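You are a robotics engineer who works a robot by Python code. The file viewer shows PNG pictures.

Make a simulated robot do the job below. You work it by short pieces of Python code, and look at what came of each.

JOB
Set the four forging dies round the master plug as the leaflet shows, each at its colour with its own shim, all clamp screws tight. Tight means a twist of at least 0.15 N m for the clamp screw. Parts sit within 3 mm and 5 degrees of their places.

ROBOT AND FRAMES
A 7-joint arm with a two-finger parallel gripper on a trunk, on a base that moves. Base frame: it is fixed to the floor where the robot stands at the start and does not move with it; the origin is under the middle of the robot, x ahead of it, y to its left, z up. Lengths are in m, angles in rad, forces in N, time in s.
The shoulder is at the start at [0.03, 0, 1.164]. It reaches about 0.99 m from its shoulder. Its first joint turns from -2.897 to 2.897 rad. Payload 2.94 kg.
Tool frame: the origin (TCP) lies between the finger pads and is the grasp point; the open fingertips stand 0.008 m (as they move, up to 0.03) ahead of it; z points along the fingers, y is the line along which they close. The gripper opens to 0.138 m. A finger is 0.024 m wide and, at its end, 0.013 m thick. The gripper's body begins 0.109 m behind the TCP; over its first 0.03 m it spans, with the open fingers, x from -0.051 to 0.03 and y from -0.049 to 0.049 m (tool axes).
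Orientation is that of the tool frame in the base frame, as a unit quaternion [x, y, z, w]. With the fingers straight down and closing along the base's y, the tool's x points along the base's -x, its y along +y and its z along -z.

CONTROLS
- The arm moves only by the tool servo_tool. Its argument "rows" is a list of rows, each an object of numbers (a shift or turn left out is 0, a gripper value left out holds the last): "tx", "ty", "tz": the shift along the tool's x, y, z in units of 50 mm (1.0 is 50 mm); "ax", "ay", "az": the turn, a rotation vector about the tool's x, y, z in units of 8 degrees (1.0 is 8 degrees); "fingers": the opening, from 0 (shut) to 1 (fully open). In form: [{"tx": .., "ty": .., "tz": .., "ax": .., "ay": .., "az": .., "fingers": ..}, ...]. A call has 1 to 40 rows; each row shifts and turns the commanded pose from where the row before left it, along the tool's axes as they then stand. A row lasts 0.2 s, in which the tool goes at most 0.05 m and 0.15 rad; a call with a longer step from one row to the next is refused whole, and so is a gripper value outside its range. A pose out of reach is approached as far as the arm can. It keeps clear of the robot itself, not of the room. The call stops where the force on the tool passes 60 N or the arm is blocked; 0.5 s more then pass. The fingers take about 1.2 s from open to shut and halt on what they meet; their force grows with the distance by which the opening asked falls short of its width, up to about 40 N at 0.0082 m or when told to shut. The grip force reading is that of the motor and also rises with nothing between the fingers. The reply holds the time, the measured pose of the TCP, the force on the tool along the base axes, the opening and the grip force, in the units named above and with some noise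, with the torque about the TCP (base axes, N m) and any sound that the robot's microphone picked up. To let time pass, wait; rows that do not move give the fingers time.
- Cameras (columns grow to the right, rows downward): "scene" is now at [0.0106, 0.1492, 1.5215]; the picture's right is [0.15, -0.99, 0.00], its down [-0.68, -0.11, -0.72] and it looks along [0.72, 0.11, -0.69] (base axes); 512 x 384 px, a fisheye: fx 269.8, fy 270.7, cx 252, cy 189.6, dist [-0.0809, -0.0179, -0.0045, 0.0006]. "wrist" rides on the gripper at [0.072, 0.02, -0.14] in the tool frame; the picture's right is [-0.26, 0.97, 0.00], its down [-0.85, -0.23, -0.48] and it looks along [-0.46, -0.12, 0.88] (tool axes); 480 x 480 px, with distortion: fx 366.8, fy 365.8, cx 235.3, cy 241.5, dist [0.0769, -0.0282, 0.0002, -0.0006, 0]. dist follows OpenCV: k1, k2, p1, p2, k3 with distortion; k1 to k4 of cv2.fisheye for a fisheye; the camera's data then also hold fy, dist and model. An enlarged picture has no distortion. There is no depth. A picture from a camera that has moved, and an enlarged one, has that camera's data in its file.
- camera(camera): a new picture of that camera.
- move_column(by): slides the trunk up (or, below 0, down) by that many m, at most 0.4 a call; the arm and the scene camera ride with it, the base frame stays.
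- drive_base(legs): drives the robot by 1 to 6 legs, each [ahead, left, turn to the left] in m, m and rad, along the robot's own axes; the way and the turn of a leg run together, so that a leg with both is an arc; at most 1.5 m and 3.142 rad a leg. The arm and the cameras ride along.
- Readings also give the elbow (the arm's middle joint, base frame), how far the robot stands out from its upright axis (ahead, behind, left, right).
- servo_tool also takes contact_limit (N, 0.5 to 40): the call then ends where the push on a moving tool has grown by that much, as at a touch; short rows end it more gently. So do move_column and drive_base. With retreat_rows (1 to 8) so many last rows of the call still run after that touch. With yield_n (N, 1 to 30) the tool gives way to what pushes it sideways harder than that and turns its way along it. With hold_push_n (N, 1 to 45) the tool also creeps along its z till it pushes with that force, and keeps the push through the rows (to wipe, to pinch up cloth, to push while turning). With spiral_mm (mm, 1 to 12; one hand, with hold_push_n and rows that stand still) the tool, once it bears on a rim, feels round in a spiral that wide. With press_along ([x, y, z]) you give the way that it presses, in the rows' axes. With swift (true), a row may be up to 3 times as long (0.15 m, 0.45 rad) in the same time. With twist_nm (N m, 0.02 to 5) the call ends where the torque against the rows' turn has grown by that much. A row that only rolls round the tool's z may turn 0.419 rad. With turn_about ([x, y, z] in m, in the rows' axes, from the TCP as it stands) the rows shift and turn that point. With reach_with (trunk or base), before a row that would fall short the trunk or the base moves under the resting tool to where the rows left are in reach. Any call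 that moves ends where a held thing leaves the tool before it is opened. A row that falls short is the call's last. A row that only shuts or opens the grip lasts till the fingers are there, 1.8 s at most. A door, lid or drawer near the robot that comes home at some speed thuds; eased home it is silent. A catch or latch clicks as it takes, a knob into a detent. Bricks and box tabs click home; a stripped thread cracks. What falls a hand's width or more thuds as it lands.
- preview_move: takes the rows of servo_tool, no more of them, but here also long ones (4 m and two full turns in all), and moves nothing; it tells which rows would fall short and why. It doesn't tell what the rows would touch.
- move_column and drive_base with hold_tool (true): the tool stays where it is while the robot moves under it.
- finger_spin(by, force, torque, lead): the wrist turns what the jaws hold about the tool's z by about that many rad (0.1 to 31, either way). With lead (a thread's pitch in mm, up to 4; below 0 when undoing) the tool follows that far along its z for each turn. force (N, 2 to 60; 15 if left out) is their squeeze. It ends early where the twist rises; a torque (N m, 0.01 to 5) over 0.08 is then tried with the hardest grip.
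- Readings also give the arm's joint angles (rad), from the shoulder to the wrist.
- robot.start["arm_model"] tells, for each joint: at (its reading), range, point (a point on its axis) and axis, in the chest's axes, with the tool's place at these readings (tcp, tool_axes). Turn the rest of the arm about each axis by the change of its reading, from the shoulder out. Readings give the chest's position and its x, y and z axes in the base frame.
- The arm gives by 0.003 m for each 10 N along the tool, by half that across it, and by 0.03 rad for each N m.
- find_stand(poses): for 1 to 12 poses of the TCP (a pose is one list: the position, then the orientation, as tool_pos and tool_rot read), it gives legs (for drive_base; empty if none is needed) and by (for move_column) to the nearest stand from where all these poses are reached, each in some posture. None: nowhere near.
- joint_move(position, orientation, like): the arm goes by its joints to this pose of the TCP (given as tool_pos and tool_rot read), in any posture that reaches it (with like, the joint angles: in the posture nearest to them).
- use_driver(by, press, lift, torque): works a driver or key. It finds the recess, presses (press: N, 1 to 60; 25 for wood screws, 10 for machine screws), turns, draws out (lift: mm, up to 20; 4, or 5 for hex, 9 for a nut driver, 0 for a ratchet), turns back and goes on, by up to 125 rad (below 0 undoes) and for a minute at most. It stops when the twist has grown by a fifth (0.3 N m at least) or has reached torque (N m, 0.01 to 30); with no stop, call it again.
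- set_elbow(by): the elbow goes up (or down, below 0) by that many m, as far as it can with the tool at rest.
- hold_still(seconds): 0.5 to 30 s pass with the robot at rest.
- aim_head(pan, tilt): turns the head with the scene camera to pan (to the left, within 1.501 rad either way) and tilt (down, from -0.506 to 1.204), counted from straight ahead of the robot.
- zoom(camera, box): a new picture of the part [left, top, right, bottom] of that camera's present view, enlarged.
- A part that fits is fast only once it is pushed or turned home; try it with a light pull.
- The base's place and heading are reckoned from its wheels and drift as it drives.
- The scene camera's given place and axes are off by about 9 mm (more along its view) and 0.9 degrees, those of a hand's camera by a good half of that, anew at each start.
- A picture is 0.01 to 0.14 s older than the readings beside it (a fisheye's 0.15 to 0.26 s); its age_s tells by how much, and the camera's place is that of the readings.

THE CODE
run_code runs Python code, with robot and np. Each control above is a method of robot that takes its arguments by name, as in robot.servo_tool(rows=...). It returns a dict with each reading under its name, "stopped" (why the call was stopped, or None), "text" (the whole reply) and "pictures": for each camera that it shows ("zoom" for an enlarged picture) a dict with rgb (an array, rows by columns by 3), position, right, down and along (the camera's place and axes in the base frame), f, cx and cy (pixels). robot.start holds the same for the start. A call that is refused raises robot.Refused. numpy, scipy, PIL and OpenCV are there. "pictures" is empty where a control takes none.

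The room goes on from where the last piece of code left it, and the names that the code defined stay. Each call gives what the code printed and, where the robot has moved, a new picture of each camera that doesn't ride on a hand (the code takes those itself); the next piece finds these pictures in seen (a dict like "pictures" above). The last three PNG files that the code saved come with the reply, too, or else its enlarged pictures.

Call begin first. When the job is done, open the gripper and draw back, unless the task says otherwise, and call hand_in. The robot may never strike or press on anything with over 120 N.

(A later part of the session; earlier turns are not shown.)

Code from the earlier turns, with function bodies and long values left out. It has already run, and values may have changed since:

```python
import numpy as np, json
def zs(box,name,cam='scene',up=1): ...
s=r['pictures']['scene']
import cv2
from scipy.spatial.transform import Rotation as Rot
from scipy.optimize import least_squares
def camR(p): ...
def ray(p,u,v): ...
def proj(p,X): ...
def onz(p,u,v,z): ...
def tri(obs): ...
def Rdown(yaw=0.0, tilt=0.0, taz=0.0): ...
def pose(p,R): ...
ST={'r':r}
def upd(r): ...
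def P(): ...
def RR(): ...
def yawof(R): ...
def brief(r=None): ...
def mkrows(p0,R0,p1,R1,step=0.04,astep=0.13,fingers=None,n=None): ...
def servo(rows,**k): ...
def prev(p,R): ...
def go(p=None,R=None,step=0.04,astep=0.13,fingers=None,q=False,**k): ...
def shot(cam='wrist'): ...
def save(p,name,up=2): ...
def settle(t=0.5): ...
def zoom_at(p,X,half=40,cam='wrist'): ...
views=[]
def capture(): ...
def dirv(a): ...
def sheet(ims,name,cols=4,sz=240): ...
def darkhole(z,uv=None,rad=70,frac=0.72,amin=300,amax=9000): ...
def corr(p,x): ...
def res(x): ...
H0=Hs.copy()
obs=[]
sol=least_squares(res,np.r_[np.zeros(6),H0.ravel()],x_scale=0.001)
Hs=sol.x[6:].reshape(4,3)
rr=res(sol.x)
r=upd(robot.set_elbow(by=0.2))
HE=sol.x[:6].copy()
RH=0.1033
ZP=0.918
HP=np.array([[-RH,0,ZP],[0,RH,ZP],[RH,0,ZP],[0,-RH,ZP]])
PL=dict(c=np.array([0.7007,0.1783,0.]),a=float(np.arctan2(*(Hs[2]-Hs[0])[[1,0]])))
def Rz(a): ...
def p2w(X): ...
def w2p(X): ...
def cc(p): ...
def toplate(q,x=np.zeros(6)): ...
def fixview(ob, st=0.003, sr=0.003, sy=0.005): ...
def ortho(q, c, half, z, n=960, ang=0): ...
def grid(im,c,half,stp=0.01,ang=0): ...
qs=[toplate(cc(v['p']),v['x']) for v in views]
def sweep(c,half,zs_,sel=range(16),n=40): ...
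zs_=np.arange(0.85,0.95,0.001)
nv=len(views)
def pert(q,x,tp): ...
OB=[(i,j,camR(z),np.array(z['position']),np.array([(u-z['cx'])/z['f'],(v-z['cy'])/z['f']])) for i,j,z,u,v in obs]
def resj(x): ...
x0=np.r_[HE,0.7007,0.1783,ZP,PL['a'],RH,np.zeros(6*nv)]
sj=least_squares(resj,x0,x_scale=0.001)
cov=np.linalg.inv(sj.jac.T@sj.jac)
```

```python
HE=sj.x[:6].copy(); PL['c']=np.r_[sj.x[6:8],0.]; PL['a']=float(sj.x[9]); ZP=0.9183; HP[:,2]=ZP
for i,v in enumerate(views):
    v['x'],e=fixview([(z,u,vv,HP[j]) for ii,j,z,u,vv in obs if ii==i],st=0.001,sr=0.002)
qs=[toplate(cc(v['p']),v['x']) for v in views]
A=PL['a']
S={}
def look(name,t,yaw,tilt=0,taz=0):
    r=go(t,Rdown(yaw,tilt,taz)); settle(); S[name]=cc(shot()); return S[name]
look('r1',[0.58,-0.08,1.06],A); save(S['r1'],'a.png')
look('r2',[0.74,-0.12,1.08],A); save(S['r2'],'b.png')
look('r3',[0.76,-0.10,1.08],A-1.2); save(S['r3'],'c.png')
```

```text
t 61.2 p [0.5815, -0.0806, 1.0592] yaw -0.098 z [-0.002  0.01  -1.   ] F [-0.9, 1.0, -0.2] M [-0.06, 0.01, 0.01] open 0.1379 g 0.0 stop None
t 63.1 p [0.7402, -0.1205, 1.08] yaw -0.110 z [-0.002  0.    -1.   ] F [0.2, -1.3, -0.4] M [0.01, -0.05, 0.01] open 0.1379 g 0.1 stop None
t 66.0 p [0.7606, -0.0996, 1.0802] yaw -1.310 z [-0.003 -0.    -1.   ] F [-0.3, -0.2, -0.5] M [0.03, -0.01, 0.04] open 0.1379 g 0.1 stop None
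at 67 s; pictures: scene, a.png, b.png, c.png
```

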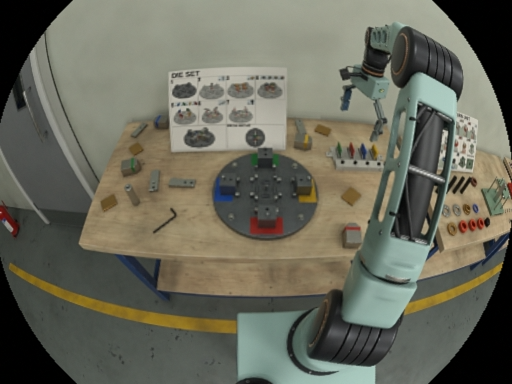

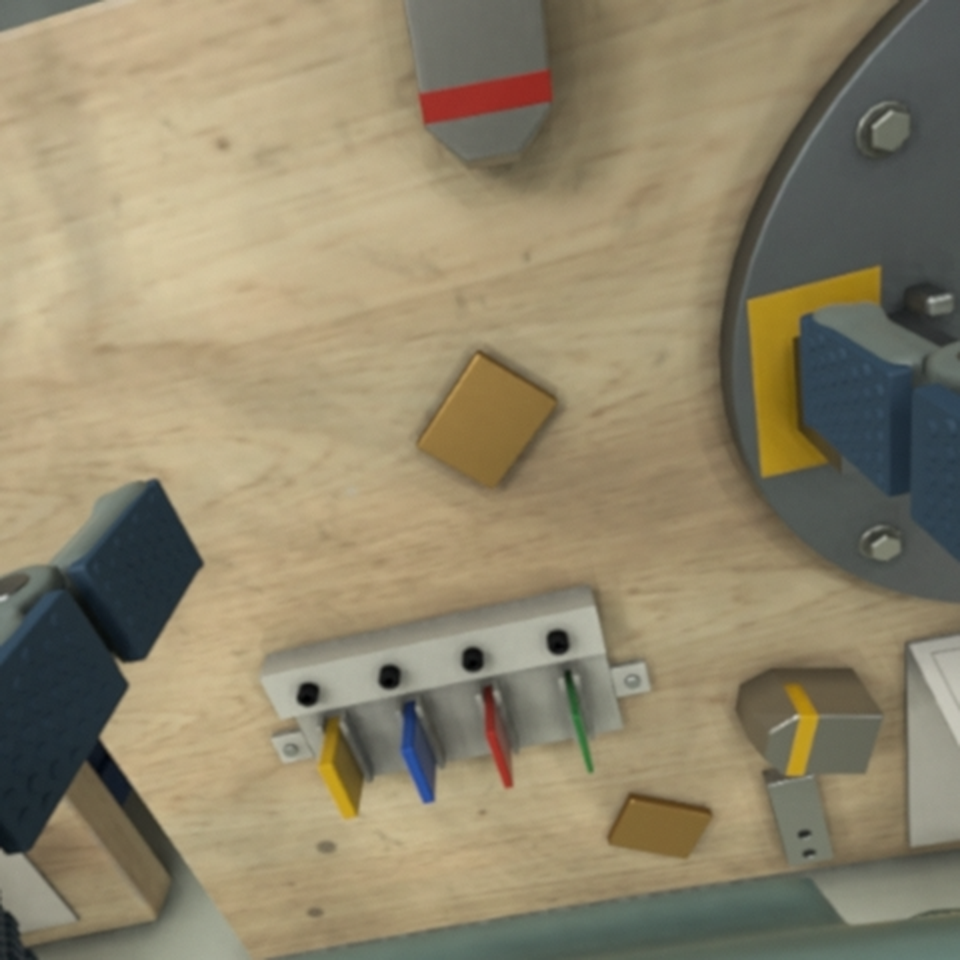

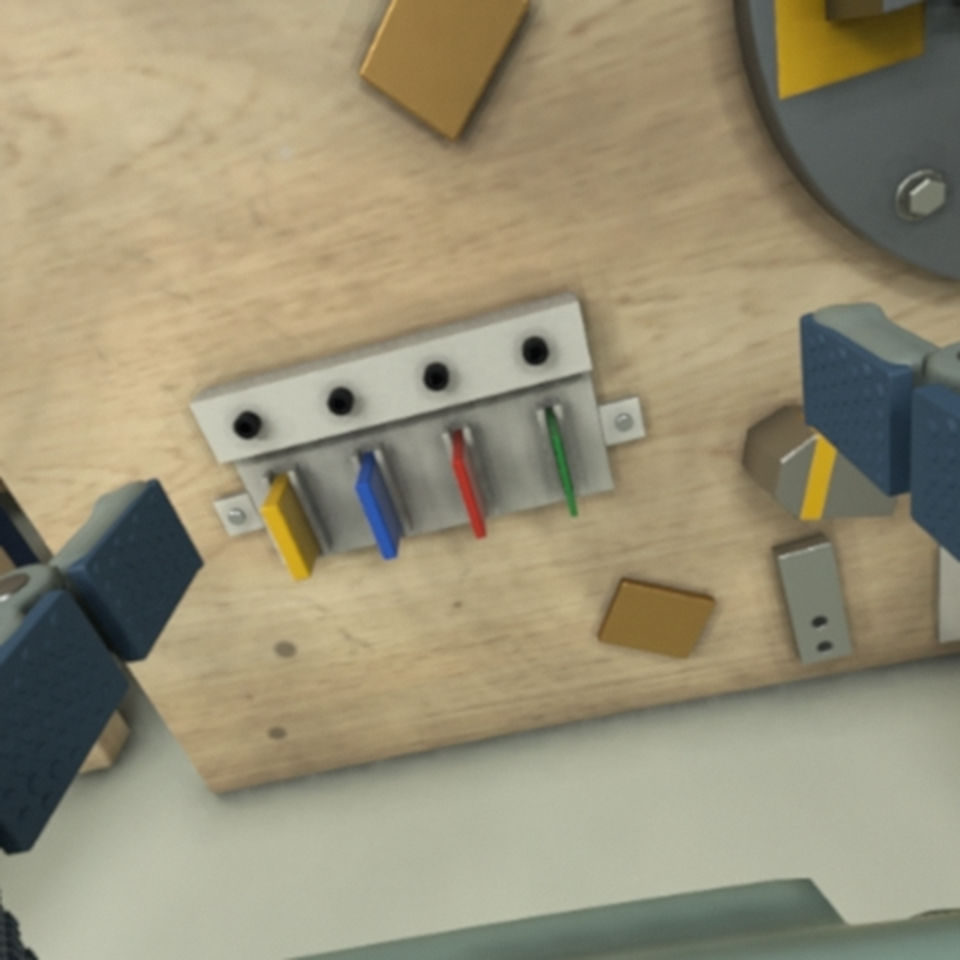

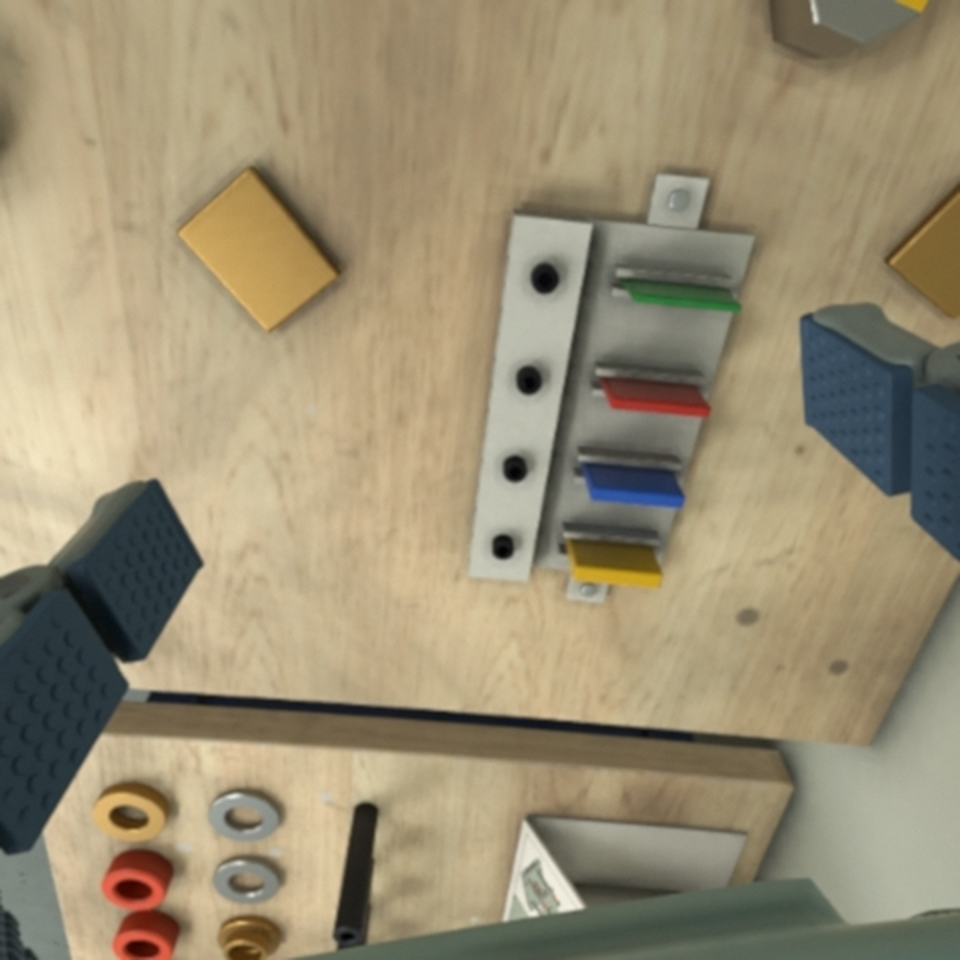

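```python
def T(*a): 
    X,e=tri([(S[n],(u-.5)/2,(v-.5)/2) for n,u,v in a]); print(X,e,'plate:',w2p(X)); return X
print('knots'); T(('r1',326,847),('r2',285,649),('r3',747,616)); T(('r1',316,912),('r2',277,733),('r3',838,667))
print('pad corners'); T(('r1',418,444),('r2',361,73),('r3',268,330)); T(('r1',497,488),('r2',453,141),('r3',339,272))
print('screws'); 
for a,b,c in [((557,643),(535,352),(545,279)),((472,661),(436,378),(528,382)),((389,678),(341,402),(514,470)),((308,695),(247,427),(502,548))]: T(('r1',*a),('r2',*b),('r3',*c))
print('shim far top corners'); T(('r1',590,771),('r2',574,514),('r3',739,307)); T(('r1',508,786),('r2',481,536),('r3',708,411)); T(('r1',428,801),('r2',390,557),('r3',683,501)); T(('r1',349,816),('r2',303,578),('r3',661,579))
print('ydie'); T(('r1',787,773),('r2',802,517)); 
print('clamp');T(('r1',805,834),('r2',819,621)); T(('r1',809,853),('r2',824,646))
c=(0.83,-0.12)
save(grid(ortho(S['r2'],c,0.24,0.861,1000),c,0.24,0.05),'a.png',1)
c=(0.65,-0.09)
save(grid(ortho(S['r3'],c,0.05,0.861,1000),c,0.05,0.01),'b.png',1)
```

```text
knots
[ 0.9319 -0.3258  0.8496] [1.78, 2.13, 0.69] plate: [ 0.2838 -0.4766  0.8496]
[ 0.9962 -0.3657  0.8501] [2.52, 2.35, 0.54] plate: [ 0.352  -0.5094  0.8501]
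pad corners
[ 0.6575 -0.1392  0.8549] [1.85, 1.8, 0.77] plate: [-0.009  -0.3204  0.8549]
[ 0.6956 -0.1109  0.8557] [2.84, 3.28, 0.84] plate: [ 0.0258 -0.2882  0.8557]
screws
[ 0.7933 -0.1095  0.8734] [1.46, 1.69, 0.75] plate: [ 0.1228 -0.2764  0.8734]
[ 0.7873 -0.159   0.8749] [1.77, 1.83, 0.83] plate: [ 0.1222 -0.3262  0.8749]
[ 0.7818 -0.2081  0.875 ] [1.69, 1.74, 0.8] plate: [ 0.1219 -0.3756  0.875 ]
[ 0.7766 -0.2577  0.8748] [2.12, 2.32, 0.99] plate: [ 0.1221 -0.4255  0.8748]
shim far top corners
[ 0.8777 -0.1185  0.8909] [1.45, 1.62, 0.53] plate: [ 0.2077 -0.2762  0.8909]
[ 0.8721 -0.1681  0.8914] [1.47, 1.7, 0.65] plate: [ 0.2074 -0.3261  0.8914]
[ 0.8672 -0.2182  0.8908] [1.6, 1.78, 0.52] plate: [ 0.208  -0.3765  0.8908]
[ 0.8625 -0.2683  0.89  ] [1.09, 1.66, 0.81] plate: [ 0.2087 -0.4268  0.89  ]
ydie
[ 0.9283 -0.0091  0.8836] [1.16, 1.16] plate: [ 0.2463 -0.1621  0.8836]
clamp
[ 1.0297 -0.0046  0.8553] [1.65, 1.65] plate: [ 0.3467 -0.1467  0.8553]
[ 1.0508 -0.0052  0.8553] [1.44, 1.44] plate: [ 0.3678 -0.1451  0.8553]
at 67 s; pictures: a.png, b.png
```

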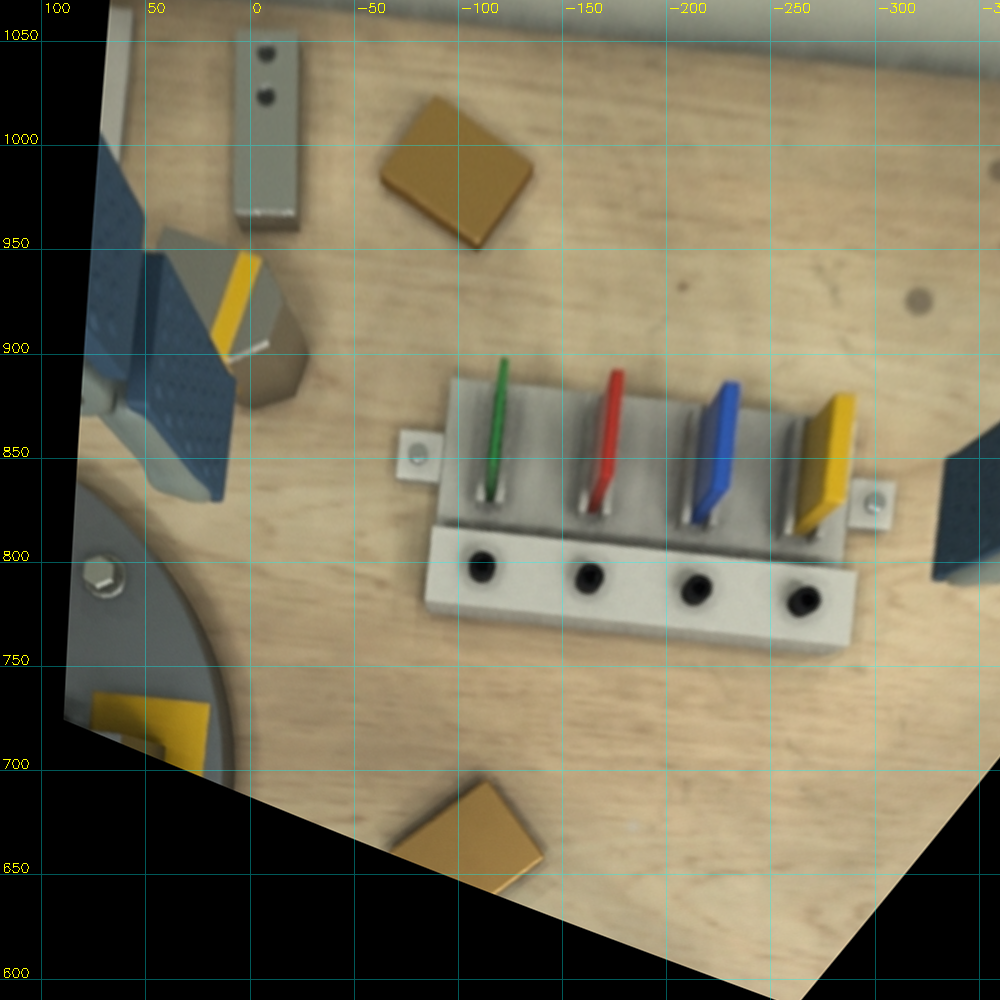

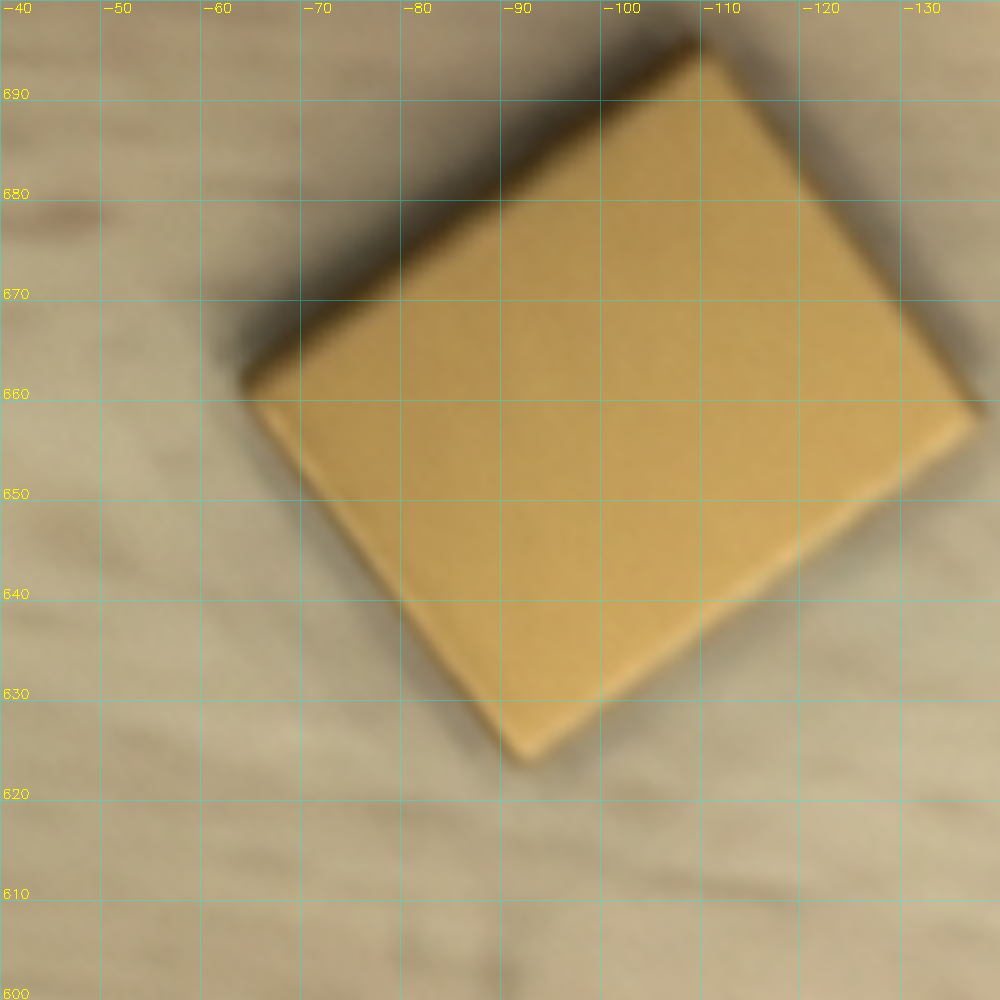

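```python
WMAX=0.138
def fingers(wd,q=True):
    r=servo([dict(fingers=float(np.clip(wd/WMAX,0,1)))])
    if not q: brief()
    return r
def down(d,lim=3,stp=0.001,**k):
    # straight down in the base frame, in short rows, ending at a touch
    return go(P()-[0,0,d],RR(),step=stp,contact_limit=lim,q=True,**k)
def meanF(t=0.6):
    r=settle(t); return np.array(r['mean force'])
def fine(p,R,n=2,tol=0.0003,atol=0.002):
    p=np.array(p,float)
    for i in range(n):
        settle()
        if np.linalg.norm(P()-p)<tol and np.linalg.norm(Rot.from_matrix(RR().T@R).as_rotvec())<atol: break
        go(p,R,q=True)
go([0.60,-0.21,1.0],Rdown(A)); fingers(0.0); go([0.60,-0.21,0.90],Rdown(A)); fine([0.60,-0.21,0.895],Rdown(A)); brief()
save(shot(),'a.png')
f0=meanF(); r=down(0.03); print(r['text']); print(meanF()-f0); brief()
```

```text
t 69.1 p [0.6004, -0.2106, 1.0032] yaw -0.112 z [-0.004  0.002 -1.   ] F [0.0, 0.1, 0.2] M [0.04, -0.01, 0.03] open 0.1379 g 0.1 stop None
t 71.6 p [0.5971, -0.2096, 0.898] yaw -0.108 z [ 0.  0. -1.] F [-0.3, 0.9, 0.0] M [0.0, -0.01, -0.02] open 0.0003 g 31.7 stop None
t 73.6 p [0.6, -0.2104, 0.896] yaw -0.108 z [ 0.  0. -1.] F [0.0, 0.4, 0.2] M [-0.03, 0.0, 0.0] open 0.0003 g 32.2 stop None
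time_s: 79.0
tool_pos: [0.5994, -0.21, 0.8757]
tool_rot: [0.054, 0.999, 0.0, 0.0]
contact_force: [-0.2, -0.6, -0.5]
moment: [-0.02, 0.04, 0.03]
opening: 0.0003
grip_force: 31.6
joint angles: [0.815, 0.761, 0.237, 1.742, -0.262, 0.67, -0.417]
elbow: [0.3952, -0.0795, 1.4006]
joints allow a turn about the tool's z of: [4.363, -3.142]
trunk travel left (down, up): [-0.385, 0.069]
robot x, y, heading: [0.185, 0.1298, -0.088]
stands out: [0.492, 0.283, 0.283, 0.351]
chest position: [0.1901, 0.1307, 1.1642]
chest axes: [[0.996, -0.0893, 0.0], [0.0893, 0.996, 0.0], [0.0, 0.0, 1.0]]
head pan, tilt: [0.0, 0.901]
stopped in row 21: the force on the tool changed by as much as was asked; the commanded pose now lies on the row's line, as far along as the tool got
[ 0.19 -0.17  0.77]
t 79.6 p [0.5994, -0.21, 0.8757] yaw -0.108 z [ 0.  0. -1.] F [0.1, -0.1, 0.0] M [0.01, -0.04, 0.0] open 0.0003 g 31.9 stop None
at 80 s; pictures: scene, a.png
```

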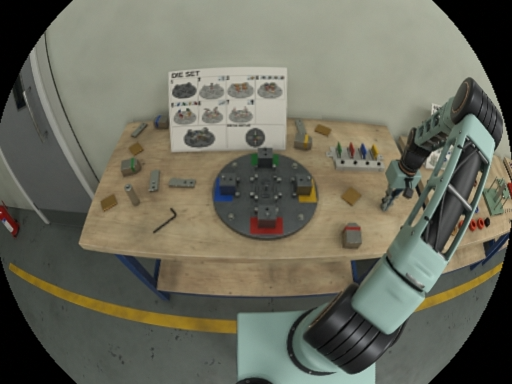

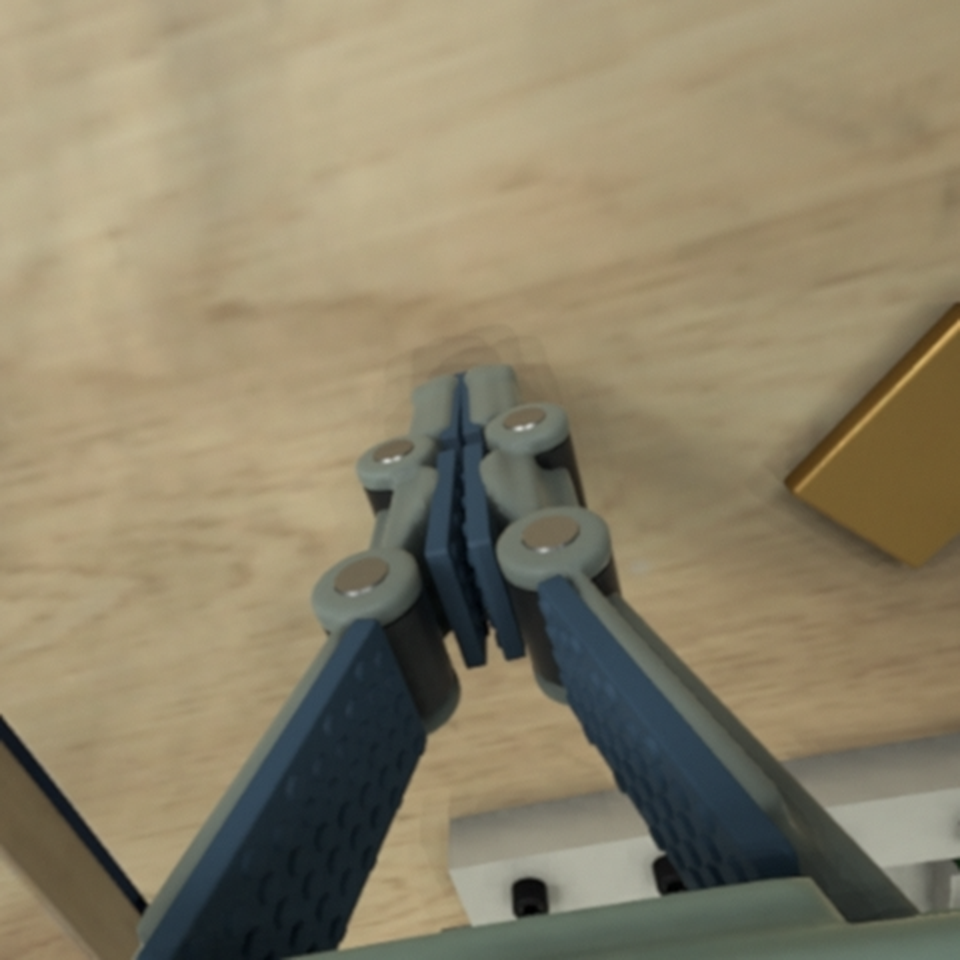

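```python
def rel(d,n=1,still=0,fingers=None,**k):
    # shift the commanded pose by d (base frame)
    t=RR().T@np.array(d,float)/n/0.05
    row=dict(tx=float(t[0]),ty=float(t[1]),tz=float(t[2]))
    if fingers is not None: row['fingers']=float(fingers/WMAX)
    return servo([dict(row) for i in range(n)]+[dict(tx=0.0) for i in range(still)],**k)
def probe(maxd=0.006,stp=0.0004,lim=2.5,f0=None,v=False):
    f0=meanF() if f0 is None else f0; d=0
    while d<maxd:
        r=rel([0,0,-stp],still=4); d+=stp; f=np.array(r['mean force'])-f0
        if v: print(round(d*1000,1),r['tool_pos'],f.round(1))
        if f[2]>lim: return P()[2],f
    return None,f
TIP={}
rel([0,0,0.002]); print(probe(v=True))
for wd in [0.012,0.025,0.036,0.048,0.06,0.075]:
    rel([0,0,0.008]); fingers(wd); settle(); f0=meanF(); r=down(0.02); zc=P()[2]; rel([0,0,0.001]); z,f=probe(f0=f0); TIP[wd]=z; print(wd,ST['r']['opening'],zc,z,f.round(1))
rel([0,0,0.02]); brief()
```

```text
0.4 [0.6007, -0.2086, 0.8769] [ 0.1 -0.6 -0.1]
0.8 [0.5993, -0.2096, 0.8771] [ 0.  -0.3  0.3]
1.2 [0.5993, -0.2095, 0.8771] [-0.  -0.4  0.1]
1.6 [0.5993, -0.2095, 0.8771] [-0.4 -0.4 -0.1]
2.0 [0.5993, -0.2095, 0.877] [-0.4 -0.4  2.3]
2.4 [0.5995, -0.2096, 0.877] [-1.7 -0.2  2.6]
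(np.float64(0.877), array([-1.71, -0.24,  2.64]))
0.012 0.0116 0.8797 0.8772 [-1.7  0.2  2.5]
0.025 0.0248 0.8799 0.8794 [-0.7 -0.3  2.9]
0.036 0.0361 0.8803 0.8808 [0.9 0.1 2.6]
0.048 0.0481 0.8798 0.8801 [ 0.4 -0.7  2.6]
0.06 0.0601 0.8787 0.8786 [ 0.3 -0.1  2.7]
0.075 0.0751 0.877 0.8769 [-1.  -1.3  4.5]
t 155.8 p [0.5993, -0.2096, 0.896] yaw -0.108 z [-0.002  0.002 -1.   ] F [0.0, 0.6, 0.2] M [-0.05, 0.04, -0.01] open 0.0745 g 0.0 stop None
at 156 s; pictures: scene
```

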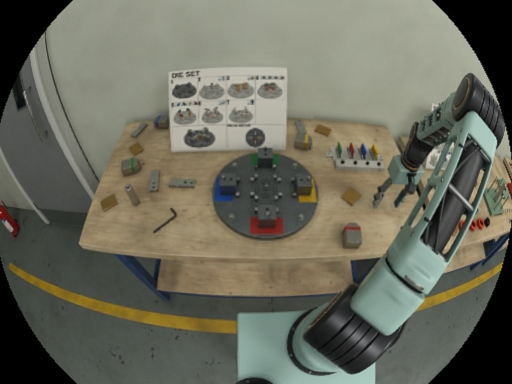

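```python
def tipoff(wd): return float(np.interp(wd,[0,0.012,0.025,0.036,0.048,0.06,0.075,0.1,0.138],[0.027,0.0283,0.0297,0.0305,0.030,0.0287,0.027,0.022,0.008]))
ZT=0.850
go([0.60,-0.21,1.08],Rdown(A),fingers=1.0)
go([0.62,0.18,1.10],Rdown(A+0.3))
look('l1',[0.62,0.50,1.08],0.3); save(S['l1'],'a.png'); print(ST['r']['joint angles'])
look('l2',[0.76,0.52,1.12],0.3,0.15,0.3); save(S['l2'],'b.png'); print(ST['r']['joint angles'])
look('l3',[0.66,0.56,1.08],1.3); save(S['l3'],'c.png'); print(ST['r']['joint angles'])
```

```text
t 157.2 p [0.6013, -0.2127, 1.0817] yaw -0.106 z [-0.    -0.002 -1.   ] F [1.6, 0.9, 0.5] M [0.0, 0.01, -0.02] open 0.138 g 0.1 stop None
t 159.7 p [0.6186, 0.185, 1.096] yaw 0.196 z [-0.002 -0.004 -1.   ] F [0.3, -0.6, -0.4] M [-0.02, -0.02, -0.01] open 0.138 g 0.0 stop None
t 161.8 p [0.6209, 0.498, 1.0843] yaw 0.295 z [ 0.002 -0.002 -1.   ] F [-0.6, -0.7, -0.2] M [0.03, -0.03, 0.01] open 0.138 g 0.0 stop None
[-0.375, 0.609, 0.689, 1.445, -0.396, 1.222, 0.724]
t 163.6 p [0.7596, 0.52, 1.1211] yaw 0.302 z [ 0.131  0.042 -0.991] F [-0.6, 0.3, -0.2] M [0.0, 0.01, 0.02] open 0.138 g 0.0 stop None
[-0.482, 0.846, 0.593, 0.892, -0.511, 1.379, 0.552]
t 166.1 p [0.6595, 0.561, 1.0784] yaw 1.297 z [-0.001  0.004 -1.   ] F [0.2, -0.1, 0.3] M [0.01, 0.02, 0.03] open 0.138 g 0.1 stop None
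[-0.475, 0.867, 0.799, 1.072, -0.583, 1.408, -0.218]
at 167 s; pictures: scene, a.png, b.png, c.png
```

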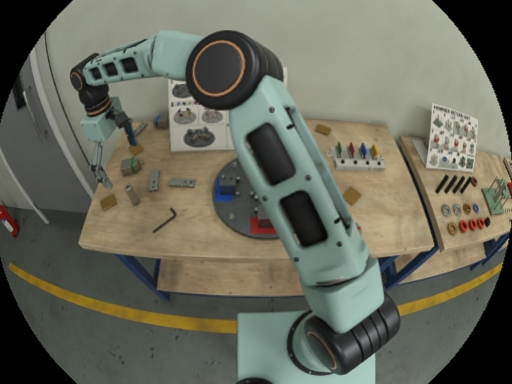

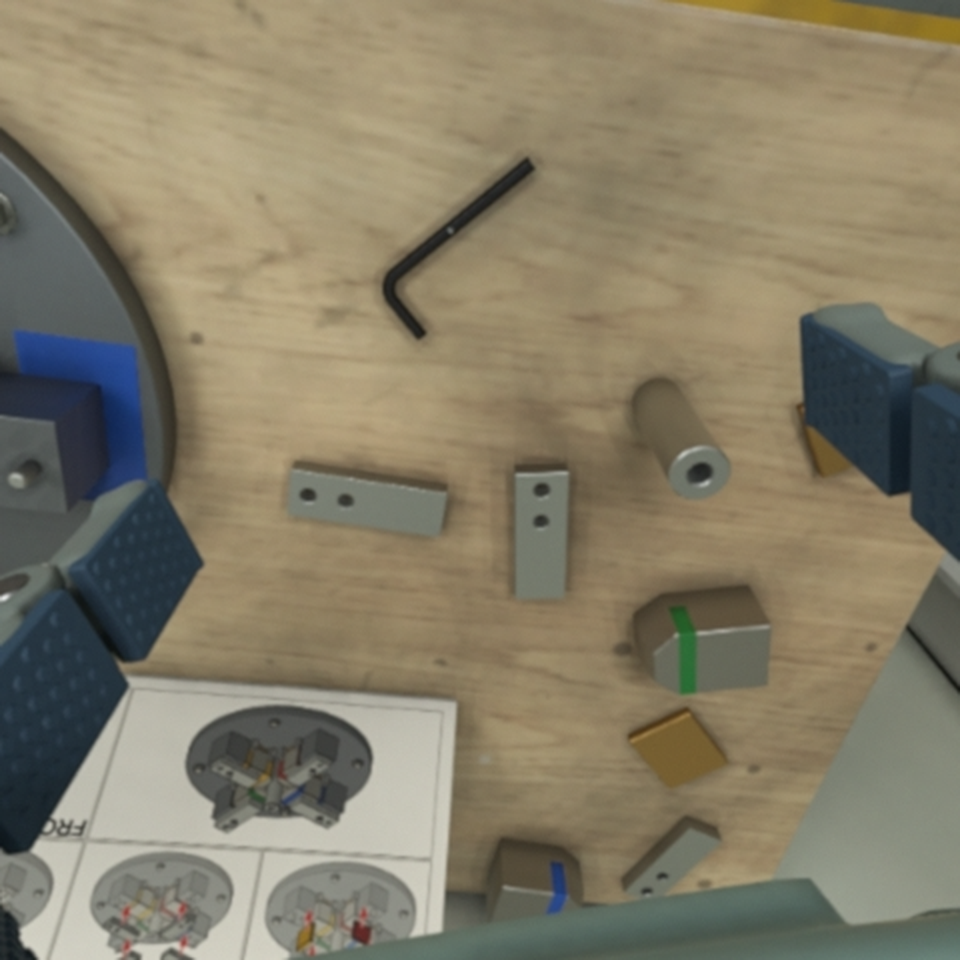

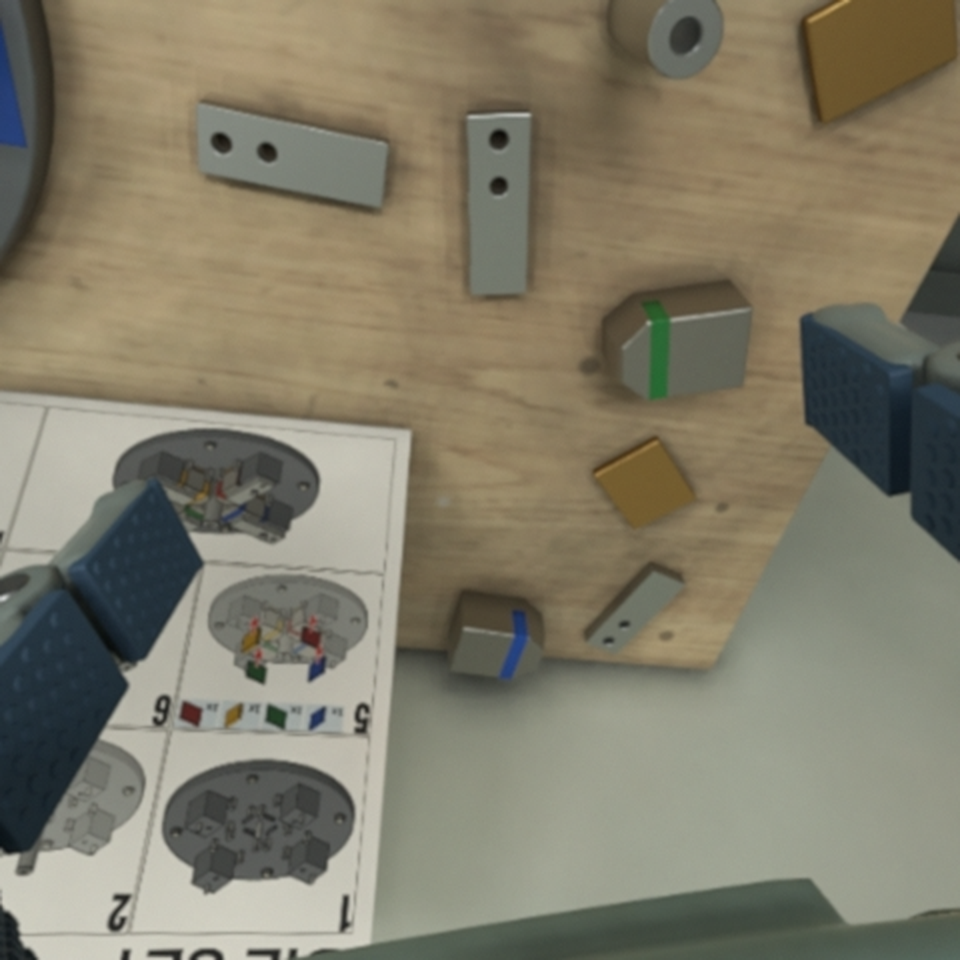

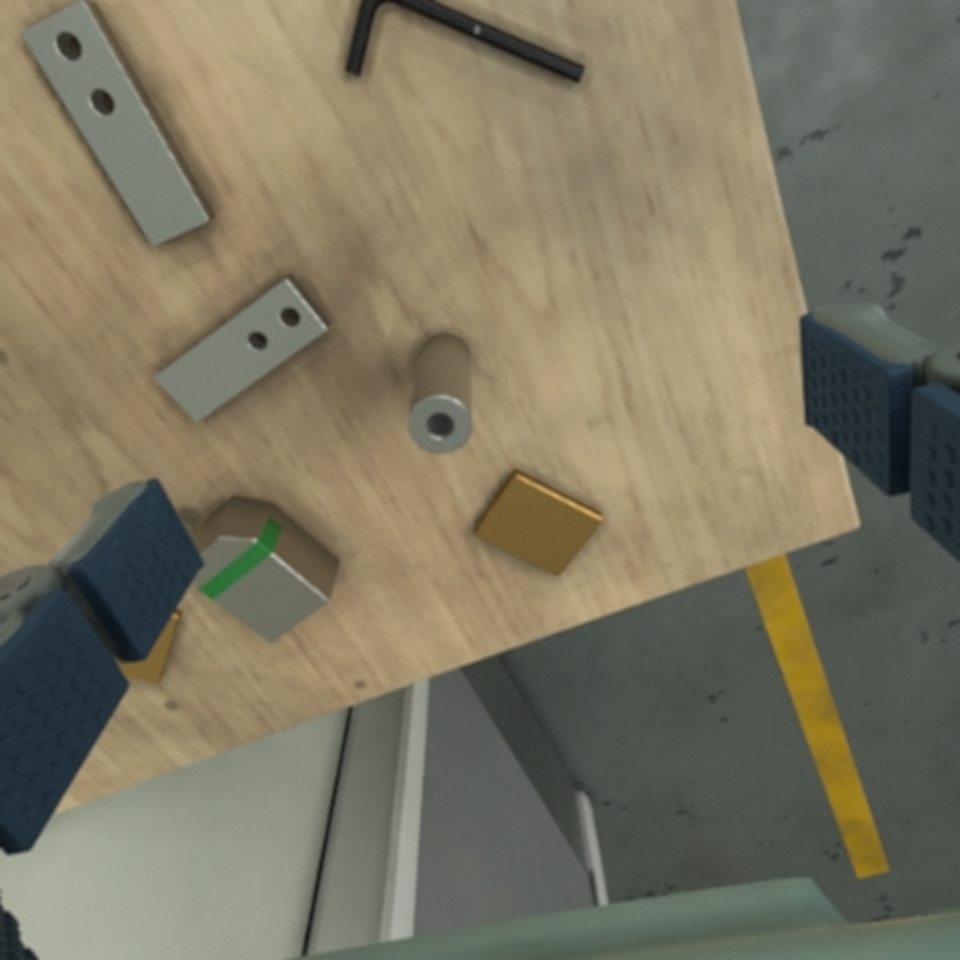

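```python
print('plug top'); PT=T(('l1',699,473),('l2',685,35),('l3',440,425))
print('c2 holes'); T(('l1',541,490),('l2',499,139),('l3',290,317)); T(('l1',541,521),('l2',499,186),('l3',257,341))
print('c3 holes'); T(('l1',308,495),('l2',221,143),('l3',69,46)); T(('l1',345,500),('l2',267,152),('l3',102,101))
print('green top corner'); T(('l1',767,686),('l2',744,386),('l3',273,641))
print('leaflet bl'); T(('l1',456,701),('l2',411,430))
sc=shot('scene')
print('leaflet top', tri([(s,535/2.5,205/2.5),(sc,169,69.5)]), tri([(s,776/2.5,228/2.5),(sc,287,67)]))
print('wall/floor', onz(S['l3'],325/2,850/2,0.0),onz(S['l3'],305/2,955/2,0.0),onz(S['l3'],350/2,708/2,0.0))
print('table back corner',onz(S['l2'],712/2,670/2,ZT),onz(S['r2'],218/2,795/2,ZT))
c=(0.93,0.58)
save(grid(ortho(S['l2'],c,0.24,0.861,1000),c,0.24,0.05),'a.png',1)
p=shot(); z=cc(zoom_at(p,PT,30)); save(grid(ortho(z,PT,0.025,PT[2],1000),PT,0.025,0.005),'b.png',1)
```

```text
plug top
[0.7026 0.6036 0.9302] [0.41, 0.53, 0.88] plate: [-0.0437  0.423   0.9302]
c2 holes
[0.754  0.5437 0.8576] [0.49, 0.61, 0.97] plate: [0.0139 0.3689 0.8576]
[0.7761 0.5454 0.8556] [0.4, 0.48, 0.84] plate: [0.0357 0.3729 0.8556]
c3 holes
[0.7611 0.4111 0.8573] [0.43, 0.55, 0.94] plate: [0.0352 0.2379 0.8573]
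[0.7644 0.4318 0.8565] [0.4, 0.51, 0.9] plate: [0.0362 0.2587 0.8565]
green top corner
[0.8727 0.6885 0.8832] [1.3, 1.41, 2.57] plate: [0.1164 0.5256 0.8832]
leaflet bl
[0.9292 0.4991 0.8477] [0.23, 0.23] plate: [0.1929 0.3434 0.8477]
leaflet top (array([1.1059, 0.4907, 1.1029]), [2.57, 2.57]) (array([1.0249, 0.0723, 1.1187]), [0.22, 0.22])
wall/floor [1.8314 1.8047 0.    ] [2.1431 2.1408 0.    ] [1.4954 1.4363 0.    ]
table back corner [1.1656 0.7515 0.85  ] [ 1.0376 -0.4375  0.85  ]
at 167 s; pictures: a.png, b.png
```

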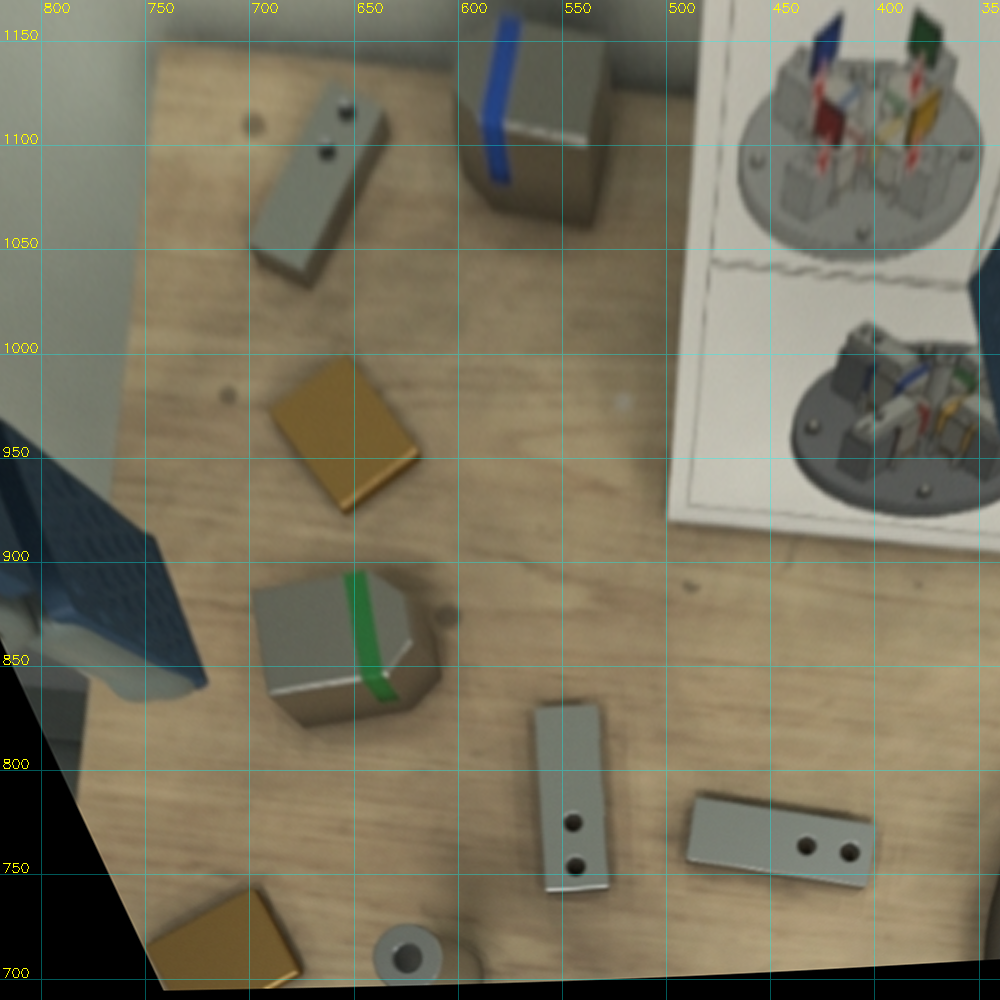

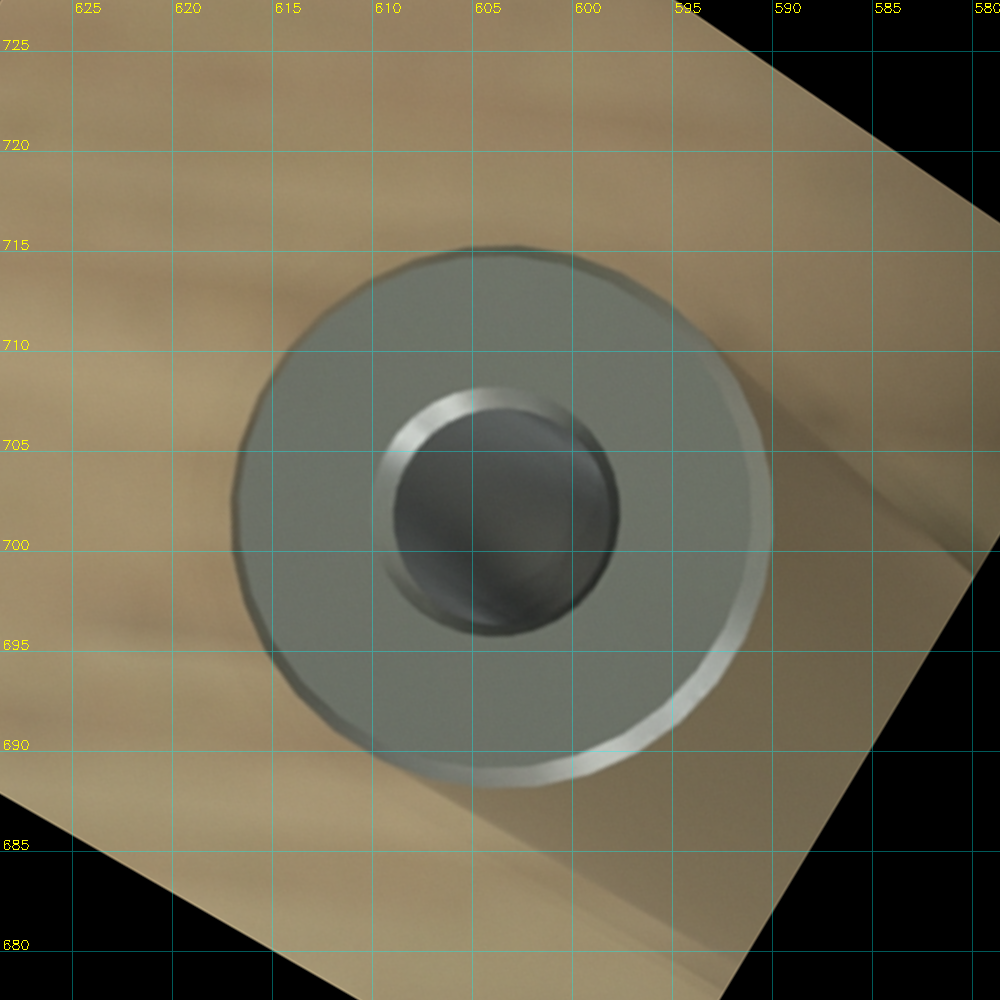

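```python
def hole3(X,half=30,z=None,**k):
    p=shot(); zz=cc(zoom_at(cc(p),X,half)); e=darkhole(zz,proj(zz,X)[0],**k)
    return (onz(zz,*e[0],X[2] if z is None else z) if e else None),zz
Y=0.7
go([0.702,0.6037,1.05],Rdown(Y),fingers=0.055/WMAX); go([0.702,0.6037,0.985],Rdown(Y)); fine([0.702,0.6037,0.985],Rdown(Y)); brief()
p=cc(shot()); save(p,'a.png'); z2=cc(zoom_at(p,PT,50)); save(z2,'b.png')
for zz in (z,z2):
    e=darkhole(zz,proj(zz,PT)[0],rad=100,frac=0.85,amax=40000); print(e)
save(grid(ortho(z2,PT,0.025,0.931,800),PT,0.025,0.005),'b.png',1)
```

```text
t 168.0 p [0.7028, 0.6032, 1.0492] yaw 0.702 z [-0.002 -0.007 -1.   ] F [0.0, -0.1, -0.3] M [-0.01, 0.01, 0.01] open 0.0547 g 0.3 stop None
t 168.8 p [0.7014, 0.6033, 0.9853] yaw 0.702 z [ 0.  0. -1.] F [-0.1, -1.1, 0.3] M [-0.03, 0.01, -0.02] open 0.0547 g 0.1 stop None
t 170.6 p [0.7031, 0.604, 0.9848] yaw 0.696 z [ 0.001  0.003 -1.   ] F [-0.1, -0.3, -0.1] M [-0.01, -0.01, 0.0] open 0.0549 g 0.1 stop None
((251.056396484375, 190.30120849609375), (94.42606353759766, 109.78156280517578), 108.9263916015625)
((238.8888702392578, 238.45213317871094), (92.53742980957031, 106.74871826171875), 90.0037612915039)
at 171 s; pictures: scene, a.png, b.png
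```

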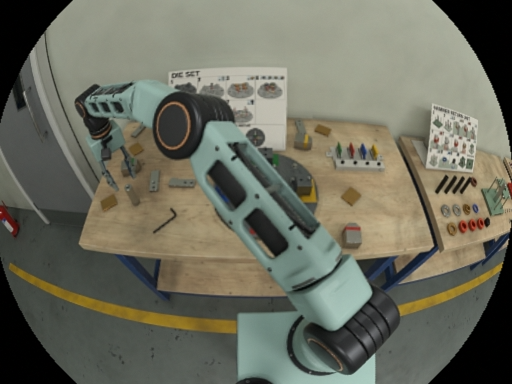

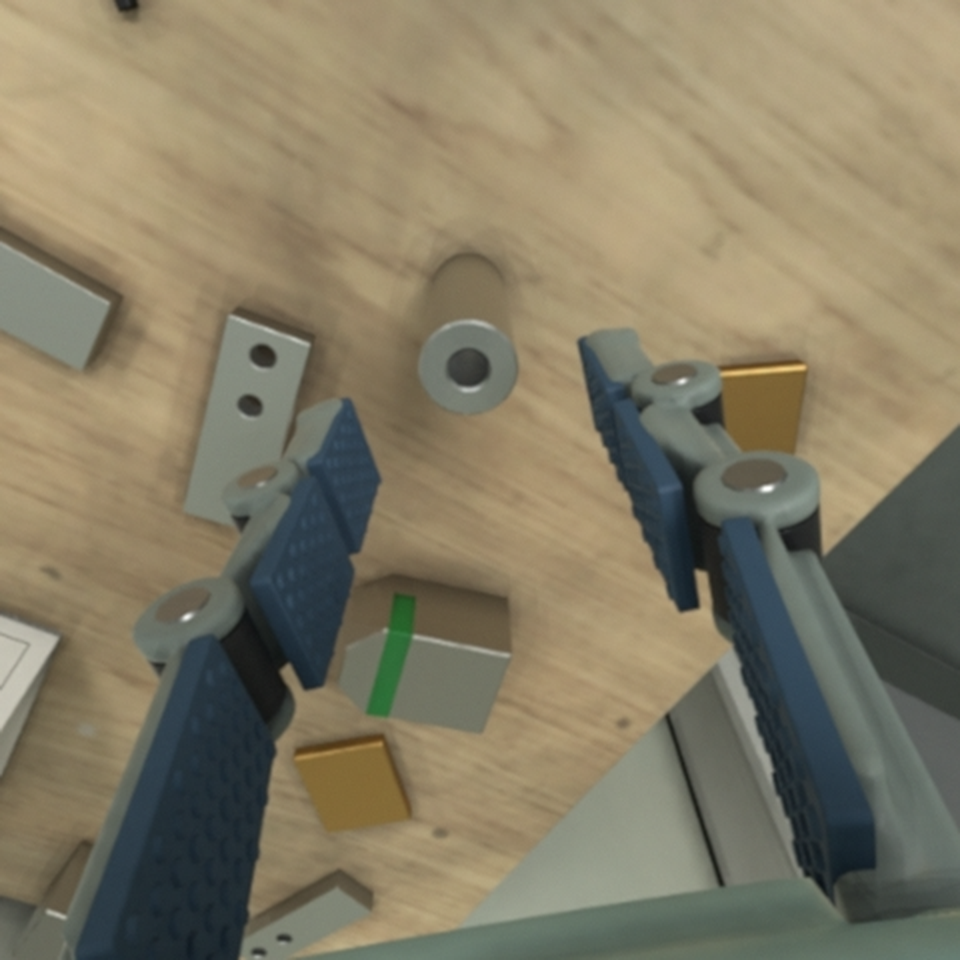

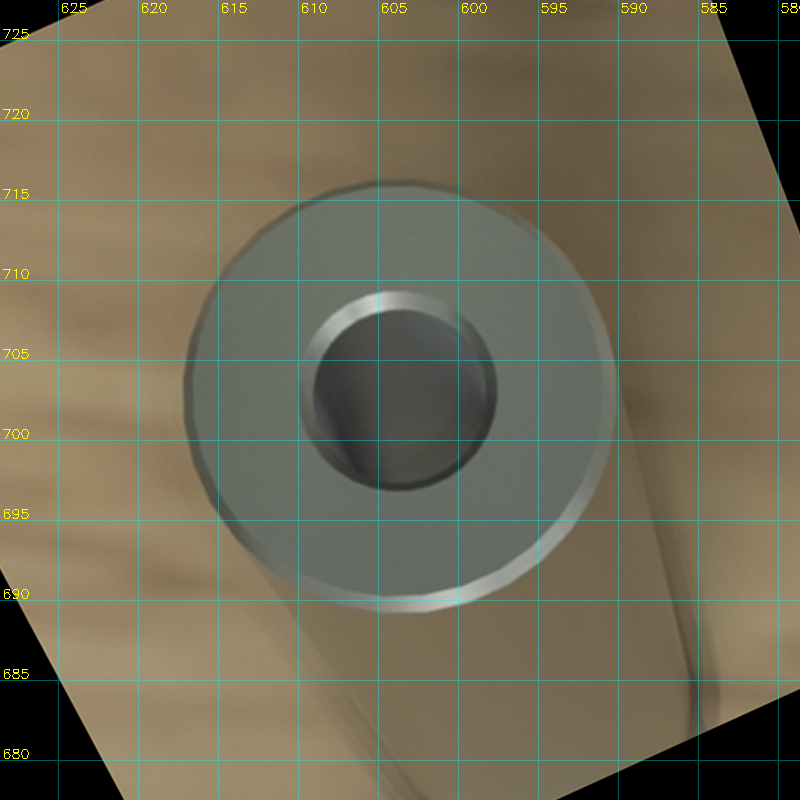

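```python
f0=meanF()
go([0.7031,0.6038,0.938],Rdown(Y),step=0.01,contact_limit=6); settle(); brief()
fingers(0.033); r=fingers(0.0); settle(); brief()
pz=cc(zoom_at(cc(shot()),[0.7031,0.6038,0.931],60)); G0=(P(),RR())
save(grid(ortho(pz,PT,0.025,0.931,800),PT,0.025,0.005),'a.png',1)
go(P()+[0,0,0.02],Rdown(Y),step=0.005); go(P()+[0,0,0.10],Rdown(Y)); print(meanF()-f0); save(shot(),'b.png')
```

```text
t 173.6 p [0.7028, 0.6043, 0.9377] yaw 0.700 z [-0.001 -0.004 -1.   ] F [0.2, 0.5, 0.2] M [0.03, -0.03, -0.03] open 0.0549 g 0.2 stop None
t 174.1 p [0.7029, 0.6044, 0.9381] yaw 0.698 z [ 0.001 -0.004 -1.   ] F [0.3, 0.5, -0.1] M [-0.01, 0.02, 0.05] open 0.0553 g 0.3 stop None
t 175.9 p [0.7028, 0.6045, 0.9381] yaw 0.698 z [ 0.001 -0.002 -1.   ] F [0.6, 1.1, 0.4] M [0.0, 0.02, 0.01] open 0.0263 g 40.0 stop None
t 177.2 p [0.7039, 0.6043, 0.9575] yaw 0.698 z [ 0.001 -0.002 -1.   ] F [0.1, 0.0, -2.3] M [0.02, -0.01, 0.0] open 0.0263 g 39.7 stop None
t 178.3 p [0.7045, 0.6046, 1.059] yaw 0.698 z [-0.001 -0.003 -1.   ] F [0.1, -1.0, -3.2] M [-0.03, 0.03, 0.01] open 0.0263 g 39.6 stop None
[ 0.18  0.19 -2.61]
at 179 s; pictures: scene, a.png, b.png
```

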